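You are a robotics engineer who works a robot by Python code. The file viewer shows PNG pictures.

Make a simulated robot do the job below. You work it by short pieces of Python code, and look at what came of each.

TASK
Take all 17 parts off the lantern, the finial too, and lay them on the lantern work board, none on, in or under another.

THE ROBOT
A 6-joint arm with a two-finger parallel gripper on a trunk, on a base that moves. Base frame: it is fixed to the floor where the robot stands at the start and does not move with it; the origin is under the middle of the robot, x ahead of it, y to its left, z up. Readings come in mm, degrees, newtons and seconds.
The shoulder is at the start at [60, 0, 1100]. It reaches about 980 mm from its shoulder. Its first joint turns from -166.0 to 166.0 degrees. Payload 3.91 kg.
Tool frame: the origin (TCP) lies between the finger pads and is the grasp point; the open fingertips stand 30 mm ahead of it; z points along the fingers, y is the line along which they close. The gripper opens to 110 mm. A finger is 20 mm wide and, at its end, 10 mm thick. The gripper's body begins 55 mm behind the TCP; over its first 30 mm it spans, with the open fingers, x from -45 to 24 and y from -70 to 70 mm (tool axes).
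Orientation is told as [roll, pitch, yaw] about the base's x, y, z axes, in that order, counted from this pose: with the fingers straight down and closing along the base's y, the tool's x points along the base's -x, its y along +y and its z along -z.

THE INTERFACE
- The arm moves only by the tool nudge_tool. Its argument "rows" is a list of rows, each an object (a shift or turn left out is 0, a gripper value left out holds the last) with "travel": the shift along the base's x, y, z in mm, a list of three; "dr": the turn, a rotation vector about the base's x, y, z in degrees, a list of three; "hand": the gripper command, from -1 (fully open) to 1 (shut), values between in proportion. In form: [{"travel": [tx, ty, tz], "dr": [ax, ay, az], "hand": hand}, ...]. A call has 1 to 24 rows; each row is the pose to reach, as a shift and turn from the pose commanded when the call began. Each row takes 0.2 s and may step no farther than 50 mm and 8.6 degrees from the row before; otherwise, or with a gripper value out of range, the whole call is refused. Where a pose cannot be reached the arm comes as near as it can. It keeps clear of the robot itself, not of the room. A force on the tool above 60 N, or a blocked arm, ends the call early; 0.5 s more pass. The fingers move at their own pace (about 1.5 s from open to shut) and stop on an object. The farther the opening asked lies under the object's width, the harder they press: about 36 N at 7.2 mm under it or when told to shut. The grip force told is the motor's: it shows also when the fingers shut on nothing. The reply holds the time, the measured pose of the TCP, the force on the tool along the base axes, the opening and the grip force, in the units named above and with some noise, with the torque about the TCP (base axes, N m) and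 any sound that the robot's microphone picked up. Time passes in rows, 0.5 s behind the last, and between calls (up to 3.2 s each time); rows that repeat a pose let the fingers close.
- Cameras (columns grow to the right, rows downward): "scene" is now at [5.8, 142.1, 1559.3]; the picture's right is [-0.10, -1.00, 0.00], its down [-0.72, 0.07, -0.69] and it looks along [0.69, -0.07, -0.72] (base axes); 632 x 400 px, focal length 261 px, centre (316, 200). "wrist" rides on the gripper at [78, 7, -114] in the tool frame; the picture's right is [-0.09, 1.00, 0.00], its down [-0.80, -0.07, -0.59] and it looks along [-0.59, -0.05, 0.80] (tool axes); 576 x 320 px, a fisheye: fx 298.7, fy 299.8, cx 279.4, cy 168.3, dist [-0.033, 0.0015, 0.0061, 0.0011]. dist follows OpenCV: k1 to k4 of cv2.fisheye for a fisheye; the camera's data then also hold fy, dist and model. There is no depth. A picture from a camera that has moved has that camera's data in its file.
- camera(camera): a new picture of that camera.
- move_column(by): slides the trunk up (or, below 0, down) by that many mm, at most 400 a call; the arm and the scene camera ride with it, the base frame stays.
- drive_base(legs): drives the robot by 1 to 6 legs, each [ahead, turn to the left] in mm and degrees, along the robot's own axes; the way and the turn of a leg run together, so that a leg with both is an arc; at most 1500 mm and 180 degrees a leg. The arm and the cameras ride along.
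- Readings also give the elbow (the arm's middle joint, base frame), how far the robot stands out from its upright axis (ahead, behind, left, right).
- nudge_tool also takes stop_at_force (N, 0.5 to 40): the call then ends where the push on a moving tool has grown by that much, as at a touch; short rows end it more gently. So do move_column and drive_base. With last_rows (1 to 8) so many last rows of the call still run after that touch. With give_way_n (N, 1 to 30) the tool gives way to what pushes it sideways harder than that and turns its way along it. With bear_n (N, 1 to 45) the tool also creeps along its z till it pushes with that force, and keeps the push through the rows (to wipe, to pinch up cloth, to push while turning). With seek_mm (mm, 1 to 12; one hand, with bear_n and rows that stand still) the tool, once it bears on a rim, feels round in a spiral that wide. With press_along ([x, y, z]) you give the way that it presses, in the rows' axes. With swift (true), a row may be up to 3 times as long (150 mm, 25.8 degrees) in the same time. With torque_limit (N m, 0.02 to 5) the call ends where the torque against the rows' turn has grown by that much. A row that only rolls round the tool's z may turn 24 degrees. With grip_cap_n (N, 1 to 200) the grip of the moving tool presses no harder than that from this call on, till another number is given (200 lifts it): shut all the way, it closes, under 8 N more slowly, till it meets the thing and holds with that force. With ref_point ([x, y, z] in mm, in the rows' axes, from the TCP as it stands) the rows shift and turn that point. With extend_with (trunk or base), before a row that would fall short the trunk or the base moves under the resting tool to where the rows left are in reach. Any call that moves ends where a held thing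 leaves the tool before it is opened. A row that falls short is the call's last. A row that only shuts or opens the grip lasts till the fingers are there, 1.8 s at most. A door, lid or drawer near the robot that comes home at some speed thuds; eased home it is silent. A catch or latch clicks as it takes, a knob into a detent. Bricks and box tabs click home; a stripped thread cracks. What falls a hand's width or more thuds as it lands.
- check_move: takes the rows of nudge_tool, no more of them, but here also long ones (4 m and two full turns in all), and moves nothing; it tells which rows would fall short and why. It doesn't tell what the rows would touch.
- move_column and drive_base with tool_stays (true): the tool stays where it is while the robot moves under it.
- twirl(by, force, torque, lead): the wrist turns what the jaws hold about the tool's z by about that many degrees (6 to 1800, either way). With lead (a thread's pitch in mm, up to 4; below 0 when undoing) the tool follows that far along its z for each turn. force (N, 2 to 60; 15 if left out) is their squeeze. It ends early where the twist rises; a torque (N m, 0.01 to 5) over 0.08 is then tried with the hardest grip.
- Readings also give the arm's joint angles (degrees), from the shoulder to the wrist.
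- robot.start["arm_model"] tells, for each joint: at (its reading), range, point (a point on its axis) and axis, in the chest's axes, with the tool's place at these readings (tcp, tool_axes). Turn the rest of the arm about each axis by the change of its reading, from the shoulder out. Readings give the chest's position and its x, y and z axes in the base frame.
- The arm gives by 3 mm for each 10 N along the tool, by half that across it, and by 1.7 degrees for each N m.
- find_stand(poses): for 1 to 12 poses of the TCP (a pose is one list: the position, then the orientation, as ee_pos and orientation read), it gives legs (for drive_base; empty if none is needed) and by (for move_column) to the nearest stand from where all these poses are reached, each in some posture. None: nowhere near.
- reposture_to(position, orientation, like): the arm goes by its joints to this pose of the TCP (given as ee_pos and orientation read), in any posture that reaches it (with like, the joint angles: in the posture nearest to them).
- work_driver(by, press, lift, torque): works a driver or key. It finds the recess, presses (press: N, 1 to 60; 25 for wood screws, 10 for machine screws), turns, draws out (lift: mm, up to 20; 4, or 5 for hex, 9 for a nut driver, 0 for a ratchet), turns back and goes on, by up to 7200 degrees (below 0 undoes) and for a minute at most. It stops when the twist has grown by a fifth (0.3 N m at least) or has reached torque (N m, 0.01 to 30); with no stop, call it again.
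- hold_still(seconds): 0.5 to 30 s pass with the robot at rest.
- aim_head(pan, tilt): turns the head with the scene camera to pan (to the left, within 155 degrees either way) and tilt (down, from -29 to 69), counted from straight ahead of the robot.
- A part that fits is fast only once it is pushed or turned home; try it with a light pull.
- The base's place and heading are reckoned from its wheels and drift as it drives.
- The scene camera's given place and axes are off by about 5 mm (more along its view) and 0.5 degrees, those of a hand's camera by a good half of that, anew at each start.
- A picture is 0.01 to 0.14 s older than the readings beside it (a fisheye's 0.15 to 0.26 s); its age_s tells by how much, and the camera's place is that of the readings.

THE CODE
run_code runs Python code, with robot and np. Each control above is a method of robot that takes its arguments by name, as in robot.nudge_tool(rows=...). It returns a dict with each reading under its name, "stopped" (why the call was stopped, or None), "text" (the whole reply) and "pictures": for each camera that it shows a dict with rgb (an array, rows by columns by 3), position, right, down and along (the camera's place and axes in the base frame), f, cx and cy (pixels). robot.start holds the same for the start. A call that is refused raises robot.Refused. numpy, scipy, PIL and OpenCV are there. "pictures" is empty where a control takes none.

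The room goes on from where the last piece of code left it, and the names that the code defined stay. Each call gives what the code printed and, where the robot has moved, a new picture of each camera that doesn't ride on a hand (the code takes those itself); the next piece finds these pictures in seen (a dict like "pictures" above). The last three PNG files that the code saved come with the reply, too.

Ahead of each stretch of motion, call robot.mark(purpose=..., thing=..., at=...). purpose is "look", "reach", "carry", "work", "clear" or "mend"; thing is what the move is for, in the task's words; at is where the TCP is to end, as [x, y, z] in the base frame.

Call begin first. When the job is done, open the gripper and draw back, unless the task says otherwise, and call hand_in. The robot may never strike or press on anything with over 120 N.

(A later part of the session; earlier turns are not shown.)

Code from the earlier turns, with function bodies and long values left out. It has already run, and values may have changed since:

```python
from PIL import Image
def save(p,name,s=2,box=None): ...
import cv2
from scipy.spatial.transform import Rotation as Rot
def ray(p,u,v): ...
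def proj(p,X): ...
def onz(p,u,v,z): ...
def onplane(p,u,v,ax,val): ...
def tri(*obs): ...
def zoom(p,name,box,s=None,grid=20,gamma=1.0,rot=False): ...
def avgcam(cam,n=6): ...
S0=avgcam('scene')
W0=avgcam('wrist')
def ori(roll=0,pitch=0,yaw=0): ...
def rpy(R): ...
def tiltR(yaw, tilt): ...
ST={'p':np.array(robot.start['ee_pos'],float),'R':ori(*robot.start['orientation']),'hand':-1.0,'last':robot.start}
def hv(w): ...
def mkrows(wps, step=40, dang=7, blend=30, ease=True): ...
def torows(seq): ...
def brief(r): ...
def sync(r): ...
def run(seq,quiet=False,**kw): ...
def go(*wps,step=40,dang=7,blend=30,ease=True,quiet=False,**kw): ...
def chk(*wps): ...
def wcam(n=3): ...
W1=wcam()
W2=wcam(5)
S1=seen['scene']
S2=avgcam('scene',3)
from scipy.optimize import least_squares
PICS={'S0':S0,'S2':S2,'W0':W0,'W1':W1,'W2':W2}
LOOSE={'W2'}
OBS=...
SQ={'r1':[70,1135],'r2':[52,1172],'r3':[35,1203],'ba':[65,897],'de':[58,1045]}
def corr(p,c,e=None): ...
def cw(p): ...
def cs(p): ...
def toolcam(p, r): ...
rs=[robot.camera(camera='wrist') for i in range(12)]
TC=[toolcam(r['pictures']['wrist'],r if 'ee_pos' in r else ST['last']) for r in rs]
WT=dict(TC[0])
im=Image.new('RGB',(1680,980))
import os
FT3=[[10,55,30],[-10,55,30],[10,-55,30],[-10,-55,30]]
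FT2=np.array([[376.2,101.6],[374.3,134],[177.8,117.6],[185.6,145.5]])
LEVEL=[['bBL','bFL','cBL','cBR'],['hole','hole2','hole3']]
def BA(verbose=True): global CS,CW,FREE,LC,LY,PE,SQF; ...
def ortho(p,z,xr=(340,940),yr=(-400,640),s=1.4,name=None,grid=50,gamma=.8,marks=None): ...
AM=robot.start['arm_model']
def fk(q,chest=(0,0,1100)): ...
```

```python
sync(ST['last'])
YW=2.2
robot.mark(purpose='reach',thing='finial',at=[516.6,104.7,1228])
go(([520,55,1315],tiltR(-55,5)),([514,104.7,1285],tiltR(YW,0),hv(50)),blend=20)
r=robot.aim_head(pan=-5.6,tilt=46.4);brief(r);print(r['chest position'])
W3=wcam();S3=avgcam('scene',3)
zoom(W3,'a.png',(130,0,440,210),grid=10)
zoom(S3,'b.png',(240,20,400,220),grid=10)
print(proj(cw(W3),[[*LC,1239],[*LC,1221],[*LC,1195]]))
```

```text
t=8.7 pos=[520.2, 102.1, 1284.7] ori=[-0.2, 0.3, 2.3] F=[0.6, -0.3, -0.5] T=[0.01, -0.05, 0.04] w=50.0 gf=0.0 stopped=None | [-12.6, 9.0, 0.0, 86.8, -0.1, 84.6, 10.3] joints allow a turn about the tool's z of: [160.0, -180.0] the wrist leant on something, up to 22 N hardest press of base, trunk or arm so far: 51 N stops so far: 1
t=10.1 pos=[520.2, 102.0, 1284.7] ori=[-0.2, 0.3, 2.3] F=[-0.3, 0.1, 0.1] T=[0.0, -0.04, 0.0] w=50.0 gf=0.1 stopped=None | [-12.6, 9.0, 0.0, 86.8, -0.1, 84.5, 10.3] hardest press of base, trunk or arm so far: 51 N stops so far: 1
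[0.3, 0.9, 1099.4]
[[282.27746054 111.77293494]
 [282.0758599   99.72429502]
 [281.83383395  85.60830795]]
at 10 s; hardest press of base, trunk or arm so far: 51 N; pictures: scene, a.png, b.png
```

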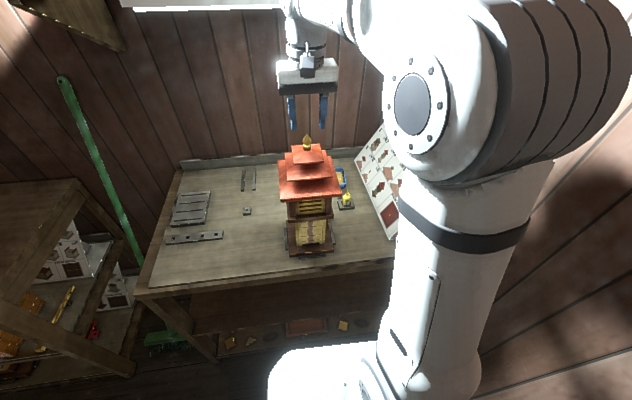

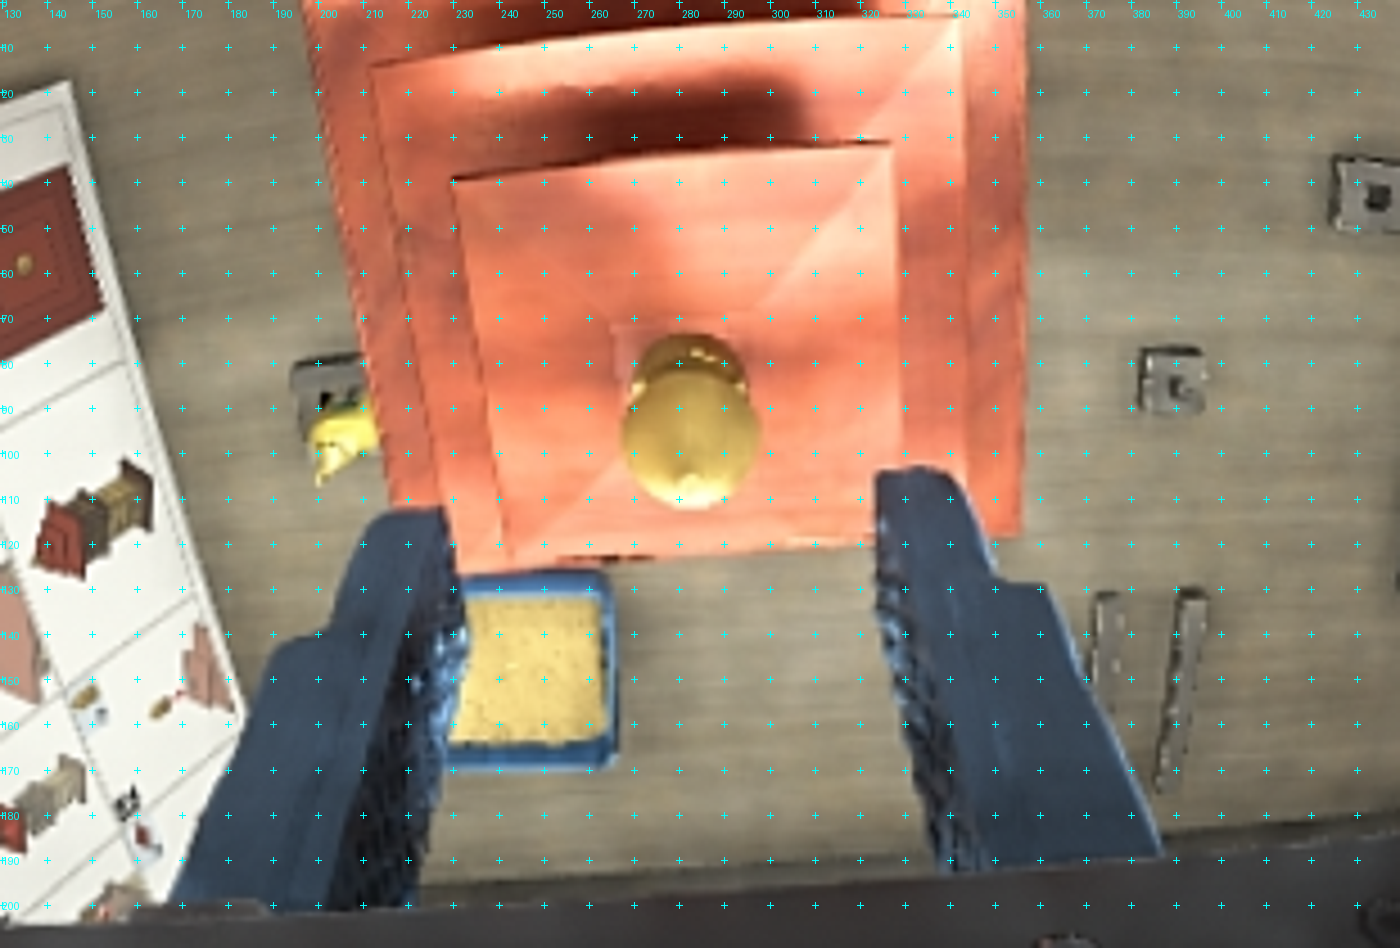

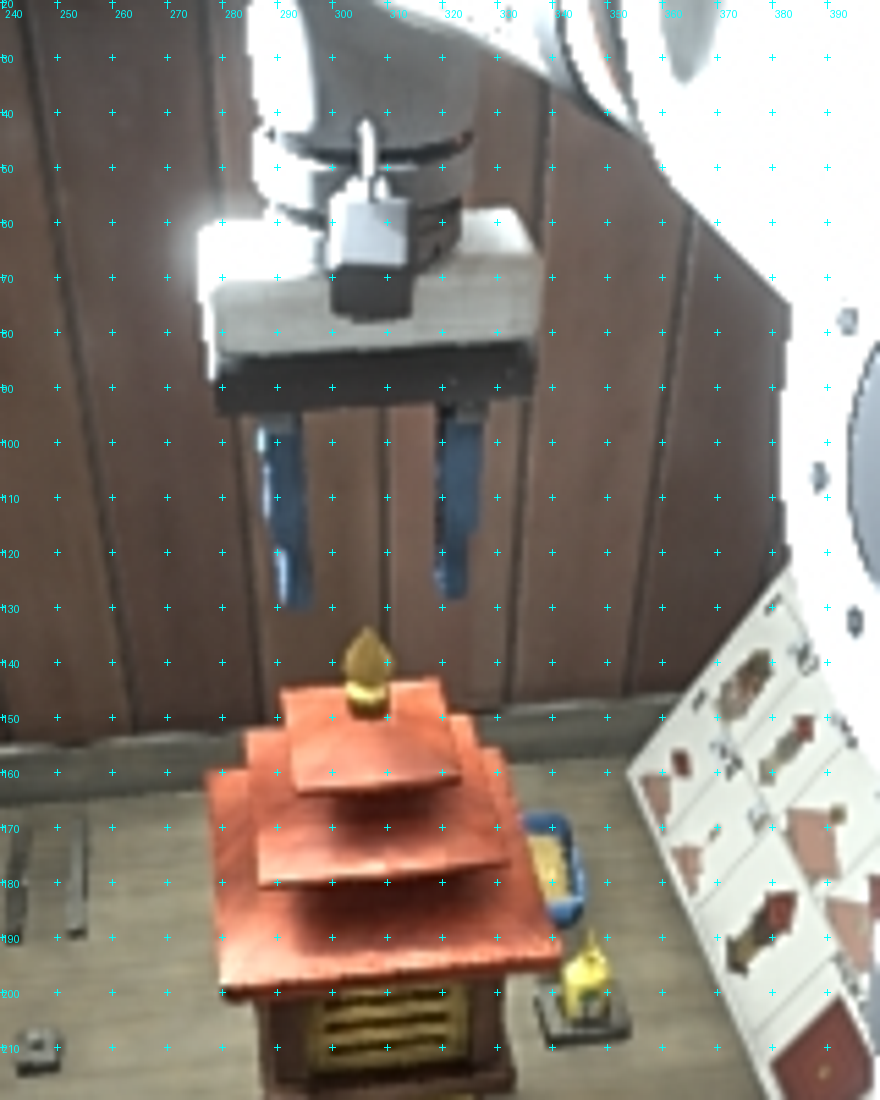

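```python
sync(ST['last'])
PICS['W3']=W3
OBS['W3']={'r3FL':(327,31.6),'r3FR':(229.6,39.6),'r3BR':(243.1,123.1),'r2FL':(342.1,2.8),'r2FR':(211.7,14.1),'r1BL':(355.8,118.4),'peg2':(391.5,86.1),'peg1':(435.5,43.8),'railL':(393.7,131.7),'railR':(374.8,132.6),'csq':(134.6,58.4),'cBR':(144.6,17.7),'cBL':(184.2,157.8)}
BA()
print(proj(cw(W3),[[*LC,1239],[*LC,1221],[*LC,1195]]))
print(proj(cs(S3),ST['p']+ST['R'].apply([[10,25,30],[10,-25,30],[-10,25,30]])))
print(tri((cw(W3),282.5,96.5),(cs(S0),306,139.8),(cw(W1),286.2,124.5),(cs(S2),331.7,330.5)))
print(toolcam(W3,ST['last'])['position'])
```

```text
fingers [[0.0, 0.2], [-0.5, -0.6], [0.7, 0.3], [1.3, 2.1]]
S0 rms 2.31 e [ 0.02 -0.01 -0.01  0.1  -0.09  0.17] {'deFR': [-0.1, -1.2], 'peg1': [-14.4, -10.0]}
S2 rms 0.25 e [-0.03  0.02 -0.02  0.06 -0.01 -0.17] {}
W1 rms 9.02 e [-0.02  0.02 -0.03 -0.21  0.26 -0.06] {'r1FL': [-1.0, -0.1], 'peg1': [-7.3, -36.7], 'peg2': [1.3, -39.4]}
W0 rms 2.41 e [ 0.03  0.07  0.06 -0.33  0.01 -0.11] {'r1FR': [-0.7, 1.3], 'deFL': [-0.1, -1.1], 'peg2': [-0.2, 15.2]}
W2 rms 0.28 e [-0.1  -0.06 -0.12 -0.73  0.82  0.74] {}
W3 rms 6.73 e [ 0.01 -0.08 -0.03  0.42 -0.19  0.14] {'peg2': [-1.2, -0.3], 'peg1': [-1.0, 15.4], 'cBL': [10.1, 30.7]}
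CW [-0.29  0.16  0.06  1.28  1.15  0.03] [0.14 0.13 0.16 0.7  0.73 1.36] CS [-0.2   0.56  0.03  4.1  -1.51  5.04]
centre,yaw,tip [ 515.9  104.7    2.3 1239.2] [1.1 0.9 0.2 2.1]
{'r1': [73.9, 1114.3], 'r2': [52.9, 1151.9], 'r3': [34.9, 1185.3], 'ba': [69.3, 862.3], 'de': [60.9, 1021.2]}
{'bBL': [894.1, 593.8, 851.0], 'bFL': [386.6, 572.2, 850.7], 'cBL': [897.5, -127.0, 851.0], 'cBR': [477.8, -152.9, 851.0], 'csq': [547.9, -169.6, 891.5], 'hole': [547.9, 406.2, 859.5], 'hole2': [544.6, 496.2, 859.5], 'hole3': [545.9, 450.9, 859.5], 'peg1': [538.7, 316.7, 1025.3], 'peg2': [554.3, 223.3, 1099.2], 'railL': [752.5, 341.4, 858.6], 'railR': [755.2, 297.7, 856.4]}
[[282.82625937 110.74823213]
 [282.57961846  98.74565552]
 [282.28378884  84.68892343]]
[[296.1016362  128.49692675]
 [319.10787246 126.78088363]
 [295.27099216 123.6939266 ]]
(array([ 515.5,  105.1, 1220.5]), [0.9, 0.2, 0.7, 0.5])
[  80.99755618    5.9415614  -111.89885496]
at 10 s; hardest press of base, trunk or arm so far: 51 N; pictures: none, as the robot has not moved
```

```python
o=OBS['W3'];o['peg1']=o.pop('peg2');o['hole']=(434.6,43.3);o.pop('cBL')
BA()
for p in (S0,S1,S3): print(p['position'],p['along'])
for i in range(3):
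    p=robot.camera(camera='wrist');print(p['text'][:300],p['taken'] if not isinstance(p['taken'],dict) else list(p['taken']));p=p['pictures']['wrist'];print(p['position'],p['along'],p['age_s'])
def tcp_from_cam(p):
    Mt=np.c_[WT['right'],WT['down'],WT['along']];M=np.c_[p['right'],p['down'],p['along']]
    R=Rot.from_matrix(M@Mt.T);return (p['position']-R.apply(WT['position'])).round(1),rpy(R).round(2)
for p in (W0,W1,W2,W3): print(tcp_from_cam(p))
r=ST['last'];print(fk(r['joint angles'],r['chest position'])[1],r['ee_pos'])
```

```text
fingers [[-0.1, 0.1], [-0.5, -0.7], [0.6, 0.4], [1.3, 2.2]]
S0 rms 0.28 e [ 0.01 -0.   -0.01  0.1  -0.08  0.17] {'deFR': [-0.1, -1.1]}
S2 rms 0.2 e [-0.02  0.01 -0.01  0.05 -0.02 -0.18] {}
W1 rms 0.39 e [-0.04  0.02 -0.05 -0.14  0.2  -0.23] {'r1FL': [-1.1, -0.2]}
W0 rms 0.4 e [ 0.04  0.06  0.09 -0.38  0.06 -0.14] {'r1FR': [-0.8, 1.4], 'deFL': [-0.1, -1.2]}
W2 rms 0.26 e [-0.07 -0.09  0.02 -1.21  0.83  1.61] {}
W3 rms 0.28 e [ 0.01 -0.05 -0.04  0.41 -0.17  0.38] {}
CW [-0.23  0.15  0.11  1.33  1.34  0.08] [0.13 0.13 0.16 0.69 0.73 1.35] CS [-0.16  0.51  0.03  4.51 -0.81  4.64]
centre,yaw,tip [ 515.9  104.8    2.3 1238.8] [1.1 0.9 0.2 2.1]
{'r1': [74.0, 1114.0], 'r2': [53.0, 1151.6], 'r3': [34.9, 1185.1], 'ba': [69.4, 861.3], 'de': [61.0, 1020.4]}
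{'bBL': [895.5, 594.8, 849.7], 'bFL': [386.6, 573.1, 849.4], 'cBL': [900.4, -125.7, 849.7], 'cBR': [477.6, -153.1, 849.7], 'csq': [548.0, -170.1, 889.9], 'hole': [548.3, 406.9, 858.4], 'hole2': [544.8, 496.9, 858.4], 'hole3': [546.0, 451.5, 858.4], 'peg1': [642.2, 315.3, 869.7], 'peg2': [700.1, 175.5, 856.5], 'railL': [752.7, 341.8, 857.8], 'railR': [755.3, 298.0, 855.6]}
[   5.8  142.1 1559.3] [ 0.6868 -0.0673 -0.7237]
[1.0000e+00 1.4370e+02 1.5595e+03] [ 0.6893 -0.0681 -0.7213]
[   6.   142.1 1559.3] [ 0.687  -0.0666 -0.7236]
taken 
[ 439.6  105.2 1397. ] [ 0.5887 -0.0313 -0.8078] 0.173
taken 
[ 439.6  105.2 1397. ] [ 0.5887 -0.0313 -0.8078] 0.173
taken 
[ 439.6  105.2 1397. ] [ 0.5887 -0.0313 -0.8078] 0.173
(array([ 290.5,  315.3, 1398.2]), array([ 0.15, -0.23,  0.01]))
(array([ 478.4,  139.3, 1343.6]), array([ -0.17,  -0.06, -44.81]))
(array([ 555.7,   46.1, 1329.7]), array([ -1.35,  -8.31, -69.61]))
(array([ 517.4,  101.5, 1282.7]), array([-0.01,  0.21,  2.48]))
[ 519.44719728  103.13270132 1283.90753236] [520.2, 102.1, 1284.7]
at 10 s; hardest press of base, trunk or arm so far: 51 N; pictures: none, as the robot has not moved
```

```python
def off(p=None,r=None):
    p=p or robot.camera(camera='wrist')['pictures']['wrist'];r=r or ST['last']
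    t,o=tcp_from_cam(p);return (np.array(r['ee_pos'])-t).round(1)
def grip(w=None,cap=None,**kw):
    h=1.0 if w is None else hv(w)
    if cap: kw['grip_cap_n']=cap
    r=robot.nudge_tool(rows=[{'hand':h}],**kw);ST['hand']=h;ST['last']=r;brief(r);return r
def rel(dx=0,dy=0,dz=0): return ST['p']+np.array([dx,dy,dz],float)
OFF=off();print(OFF)
go((np.array([515.7,104.9,1229])+OFF*.7,tiltR(2.3,0),hv(32)),step=25)
W4=wcam(1);print(off(W4),tcp_from_cam(W4));zoom(W4,'a.png',(180,40,380,200),grid=10)
print(proj(cw(W4),[[*LC,1239],[*LC,1220],[*LC,1195]]))
```

```text
[2.8 0.6 2. ]
t=11.8 pos=[516.7, 105.4, 1230.4] ori=[0.2, 0.0, 2.3] F=[-0.6, -0.3, -0.2] T=[-0.01, 0.01, 0.01] w=32.1 gf=0.0 stopped=None | [-12.9, 9.2, 0.0, 94.9, 0.2, 75.9, 10.5] joints allow a turn about the tool's z of: [160.0, -180.0] hardest press of base, trunk or arm so far: 51 N stops so far: 1
[0.6 0.3 0.1] (array([ 516.1,  105.1, 1230.3]), array([ 0.31, -0.24,  2.38]))
[[276.06496598 165.46848095]
 [276.21105374 142.52569353]
 [276.37523528 119.08518613]]
at 12 s; hardest press of base, trunk or arm so far: 51 N; pictures: scene, a.png
```

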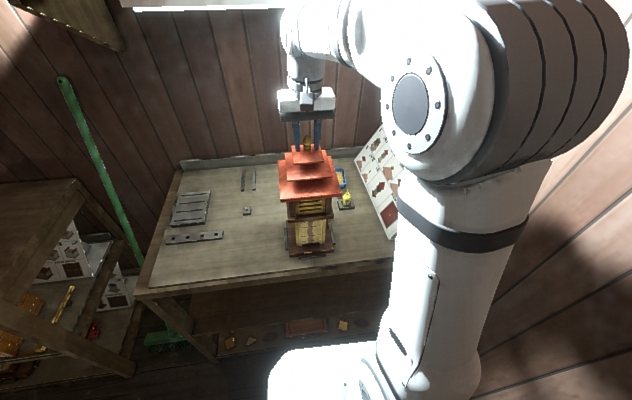

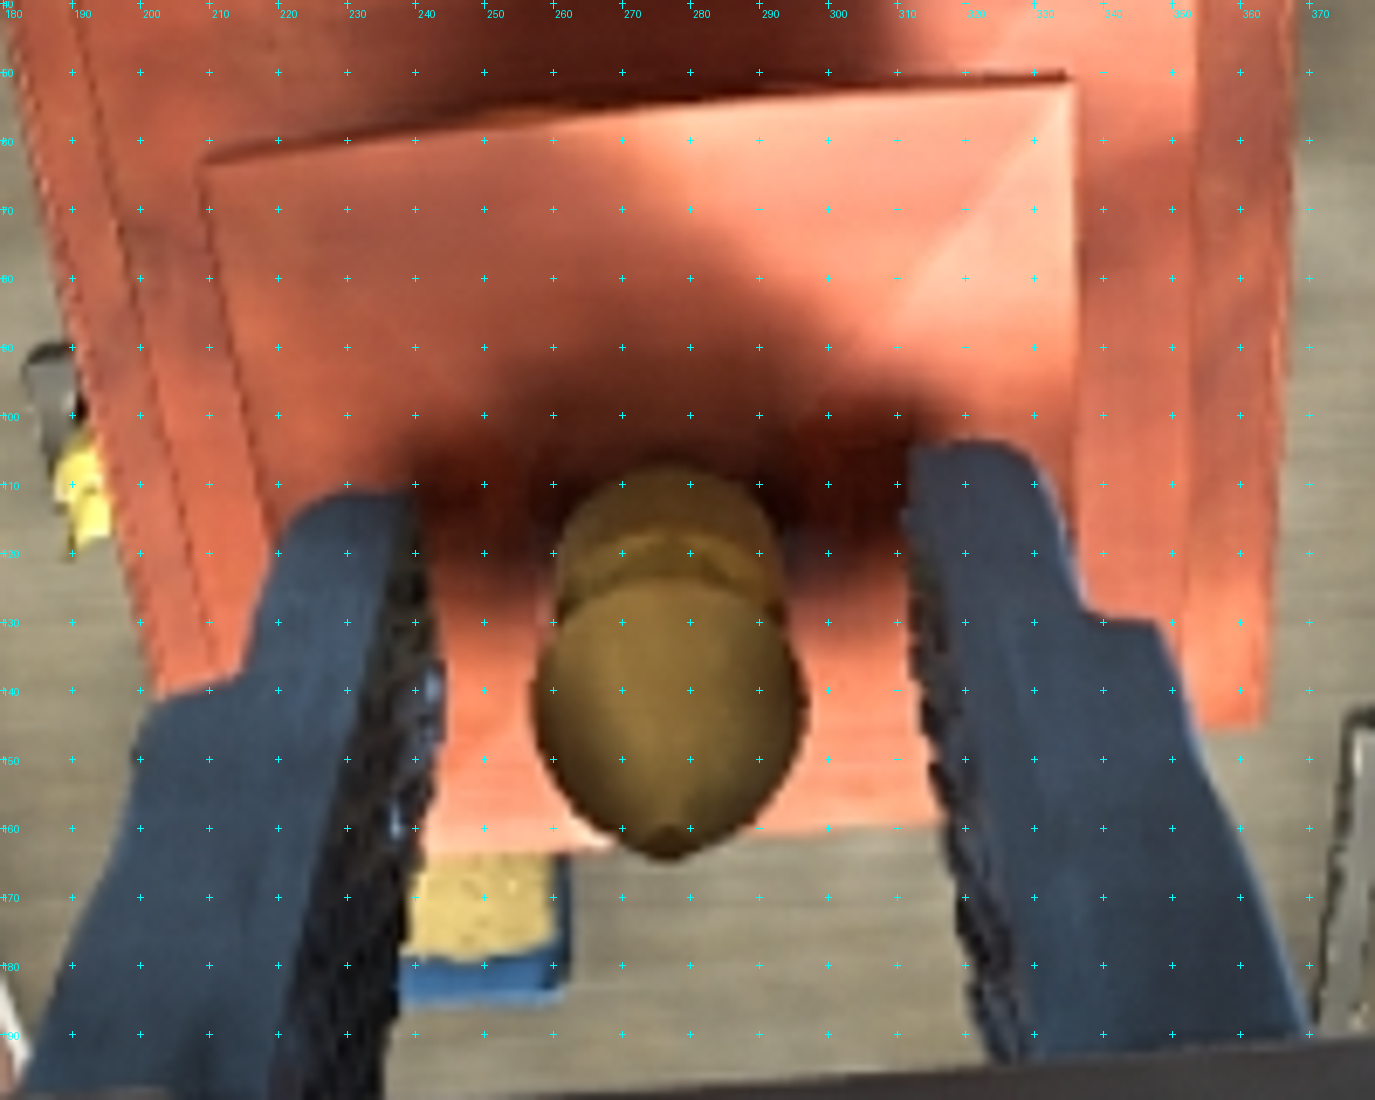

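```python
grip(cap=22)
robot.mark(purpose='work',thing='finial',at=list(rel(dz=30)))
r=go((rel(dz=30),),step=8,stop_at_force=12)
W5=wcam(1);zoom(W5,'a.png',(180,20,380,200),grid=10)
S4=avgcam('scene',1);zoom(S4,'b.png',(270,100,350,200),grid=10)
```

```text
t=13.3 pos=[516.6, 105.1, 1231.0] ori=[0.2, 0.0, 2.3] F=[0.2, 0.4, 1.1] T=[0.06, 0.0, 0.01] w=18.2 gf=20.8 stopped=None | [-12.9, 9.1, 0.0, 95.0, 0.2, 75.8, 10.6] mean force: [-0.14, -0.32, 0.3] joints allow a turn about the tool's z of: [160.0, -180.0] hardest press of base, trunk or arm so far: 51 N stops so far: 1
t=15.0 pos=[516.0, 106.6, 1258.5] ori=[0.2, 0.0, 2.3] F=[0.1, 0.6, -4.1] T=[0.0, 0.03, 0.02] w=18.1 gf=19.8 stopped=None | [-13.1, 8.5, 0.0, 91.2, 0.2, 80.2, 10.8] joints allow a turn about the tool's z of: [160.0, -180.0] hardest press of base, trunk or arm so far: 51 N stops so far: 1
at 15 s; hardest press of base, trunk or arm so far: 51 N; pictures: scene, a.png, b.png
```

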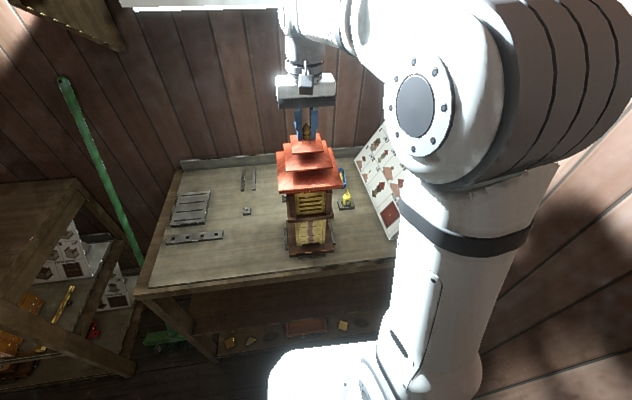

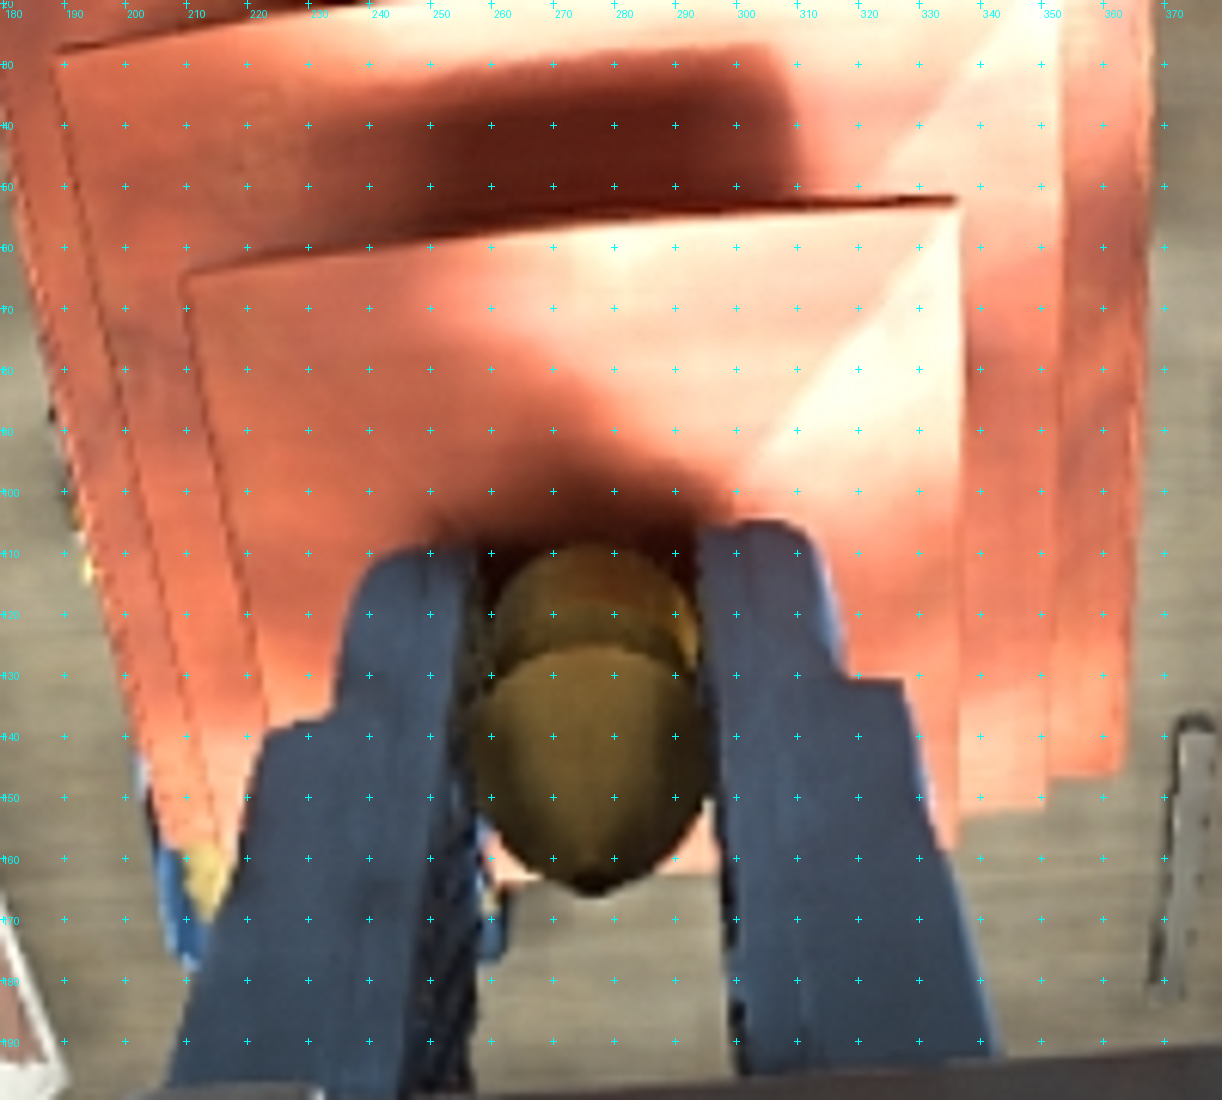

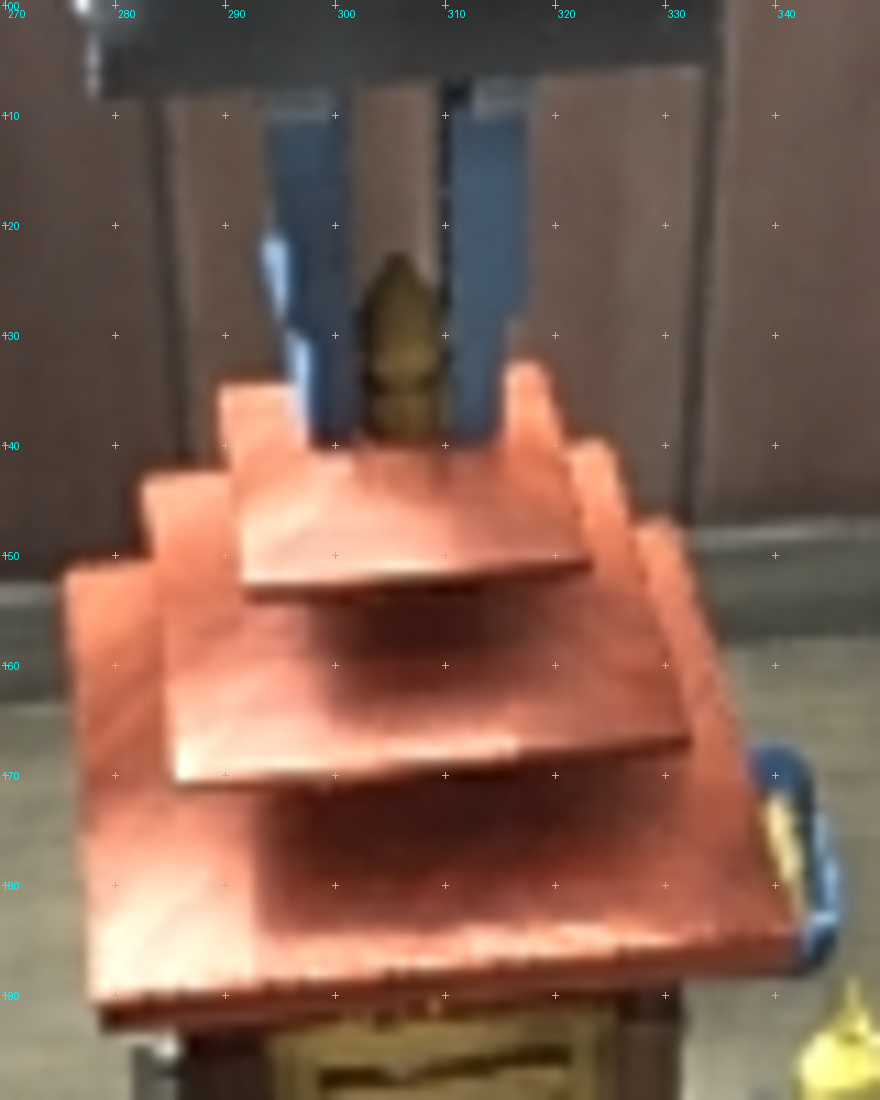

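```python
robot.mark(purpose='mend',thing='roof stack back onto the posts',at=list(rel(dz=-30)))
r=go((rel(dz=-30),),step=6,stop_at_force=8)
W6=wcam(1);zoom(W6,'a.png',(180,20,380,200),grid=10)
S5=avgcam('scene',1);zoom(S5,'b.png',(265,110,355,230),grid=10);zoom(S3,'c.png',(265,110,355,230),grid=10)
```

```text
t=17.0 pos=[516.4, 104.5, 1230.1] ori=[0.2, 0.0, 2.3] F=[-0.6, -0.5, -2.2] T=[0.02, 0.01, 0.0] w=18.1 gf=19.8 stopped=None | [-12.9, 9.0, 0.0, 95.1, 0.2, 75.8, 10.6] joints allow a turn about the tool's z of: [160.0, -180.0] hardest press of base, trunk or arm so far: 51 N stops so far: 1
at 17 s; hardest press of base, trunk or arm so far: 51 N; pictures: scene, a.png, b.png, c.png
```

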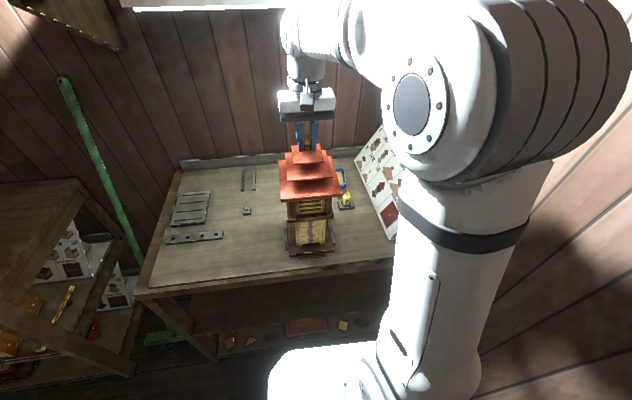

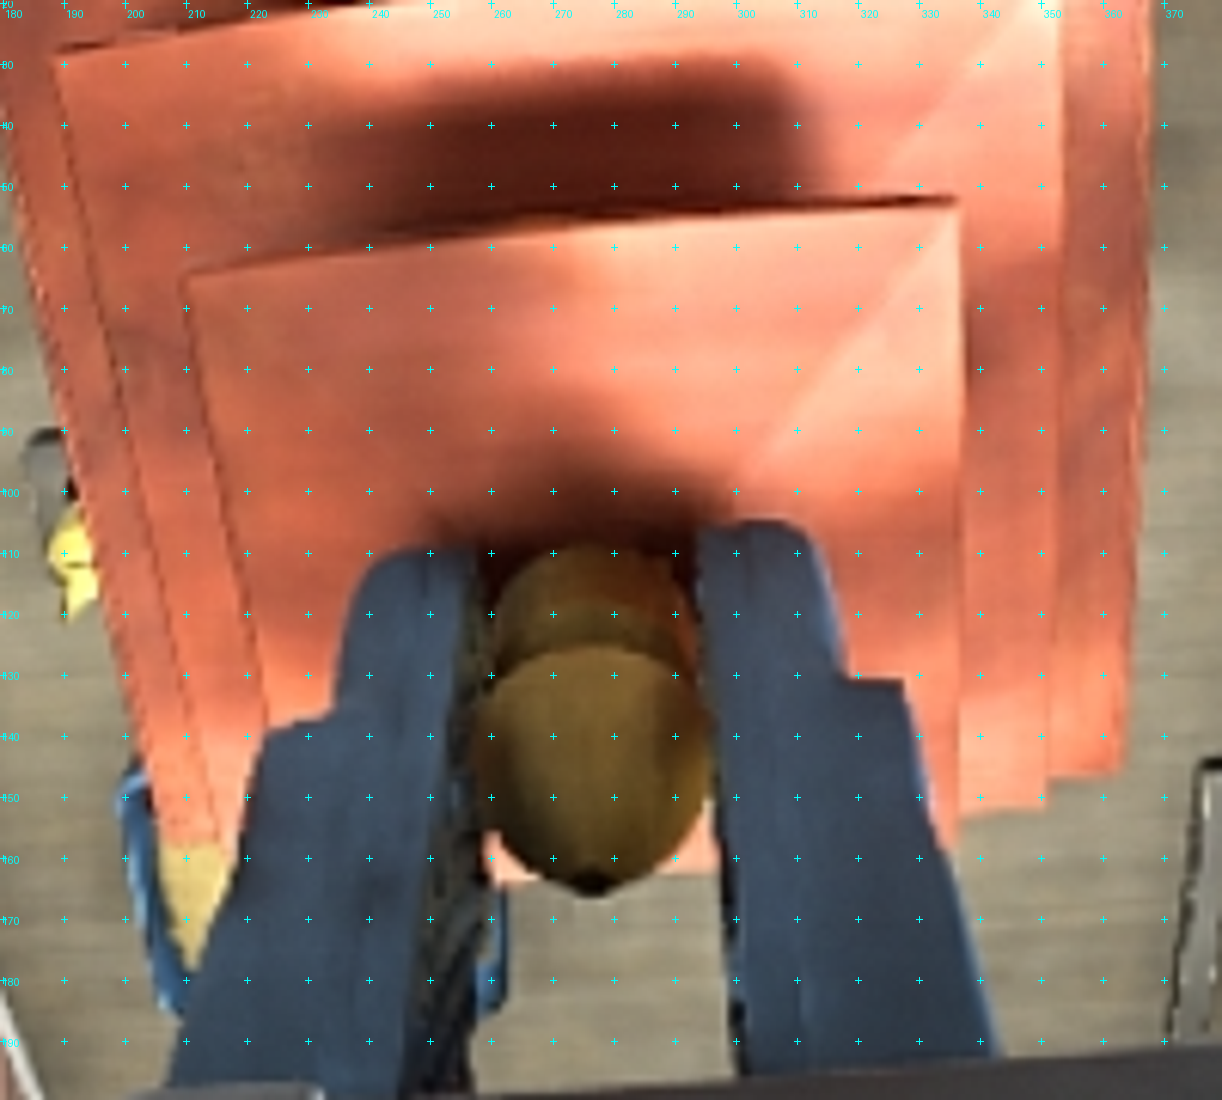

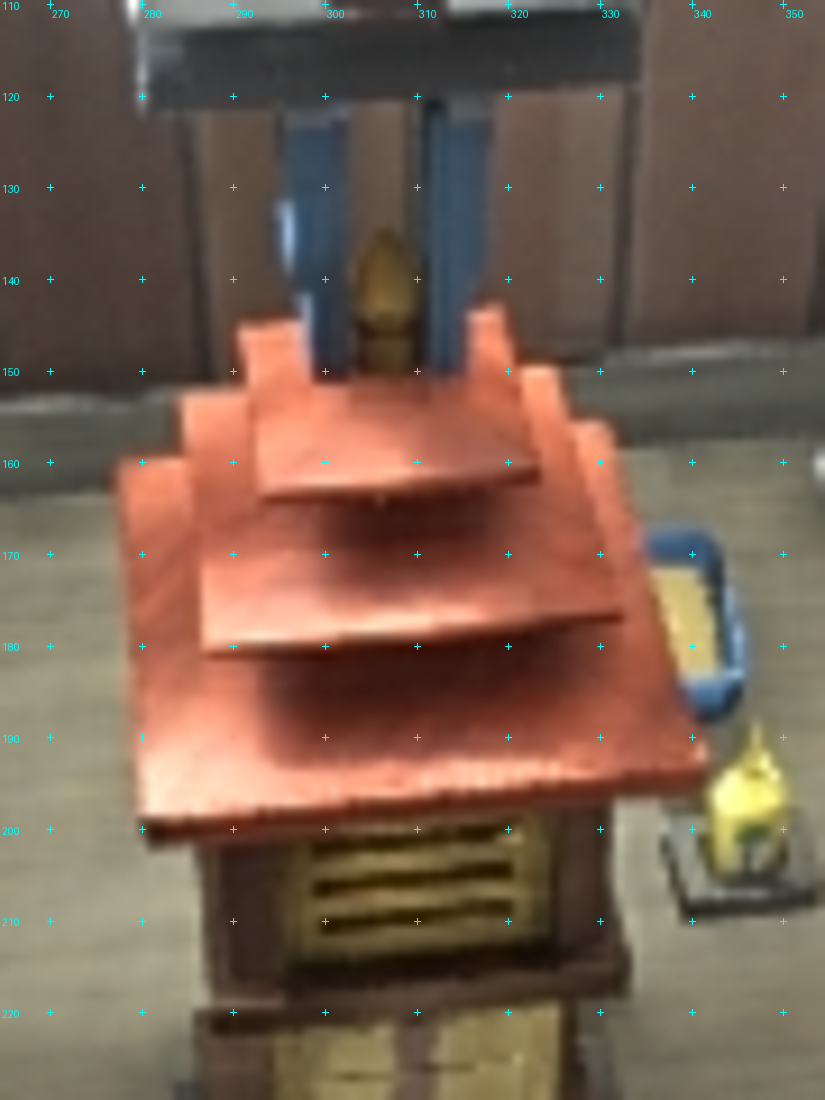

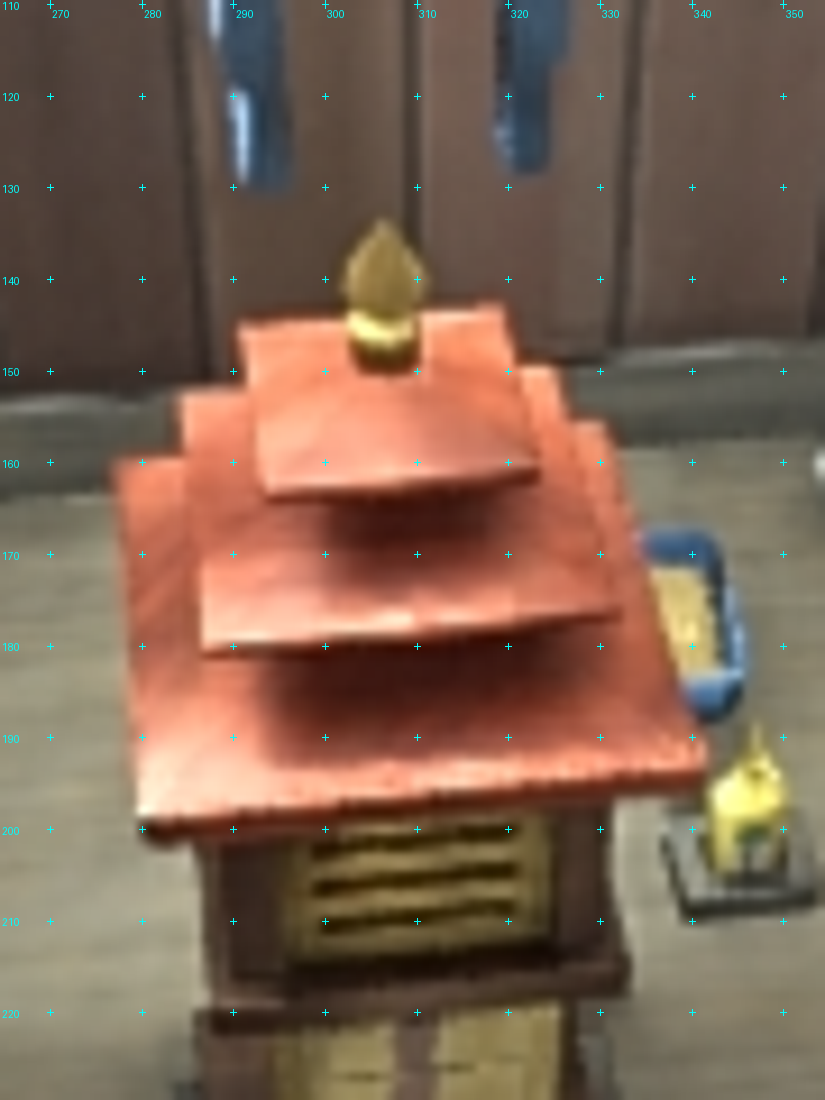

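```python
robot.mark(purpose='work',thing='finial',at=list(rel(dz=-.5)))
r=go((rel(dz=-.5),tiltR(2.3+35,0)),dang=4,torque_limit=0.25)
W6=wcam(1);zoom(W6,'a.png',(160,10,400,200),grid=10)
S5=avgcam('scene',1);zoom(S5,'b.png',(265,110,355,230),grid=10)
```

```text
t=20.6 pos=[516.2, 104.8, 1230.1] ori=[0.1, -0.1, 36.9] F=[1.2, -1.0, -0.1] T=[0.0, 0.0, -0.05] w=18.1 gf=19.4 stopped=None | [-13.0, 9.0, 0.0, 95.1, 0.1, 75.8, -24.1] joints allow a turn about the tool's z of: [190.0, -140.0] hardest press of base, trunk or arm so far: 51 N stops so far: 1
at 21 s; hardest press of base, trunk or arm so far: 51 N; pictures: scene, a.png, b.png
```

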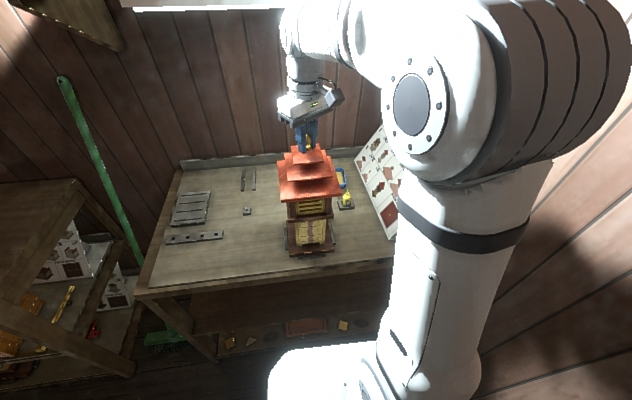

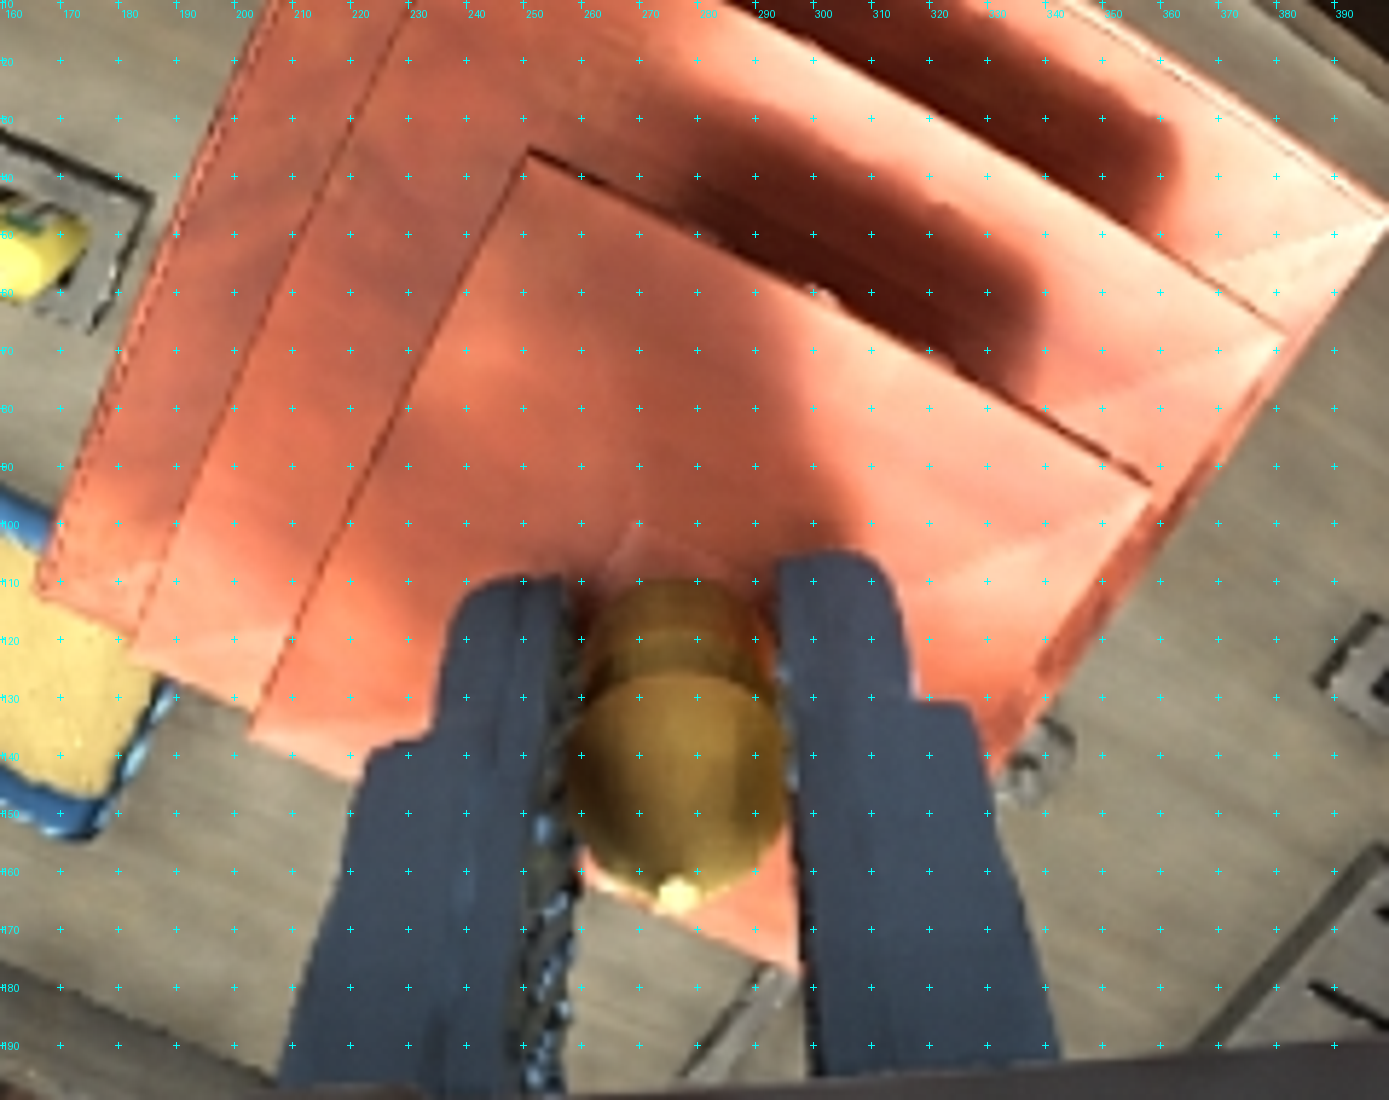

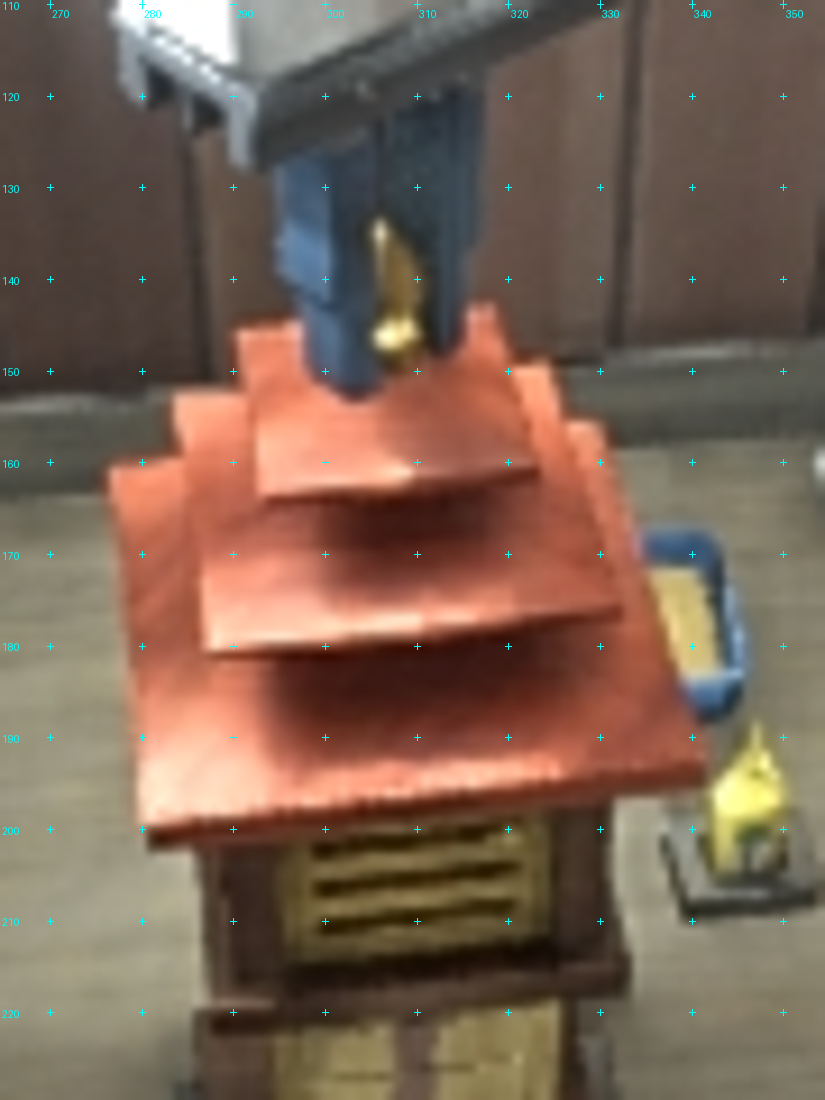

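```python
robot.mark(purpose='work',thing='finial',at=list(rel(dz=6)))
r=robot.twirl(by=-720,force=20,lead=-2);brief(r);sync(r)
W6=wcam(1);zoom(W6,'a.png',(160,10,400,200),grid=10)
S5=avgcam('scene',1);zoom(S5,'b.png',(265,110,355,230),grid=10)
```

```text
t=80.0 pos=[518.5, 104.1, 1236.0] ori=[0.9, -0.1, 36.5] F=[-0.3, -0.6, 0.1] T=[0.0, 0.01, 0.01] w=29.2 gf=0.0 stopped=None | [-12.3, 9.3, 0.0, 94.0, 1.0, 77.1, -24.4] mean force: [0.02, 0.16, -0.91] hardest press of base, trunk or arm so far: 51 N stops so far: 1 fingers rolled: -720.0 strokes: 6
at 80 s; hardest press of base, trunk or arm so far: 51 N; pictures: scene, a.png, b.png
```

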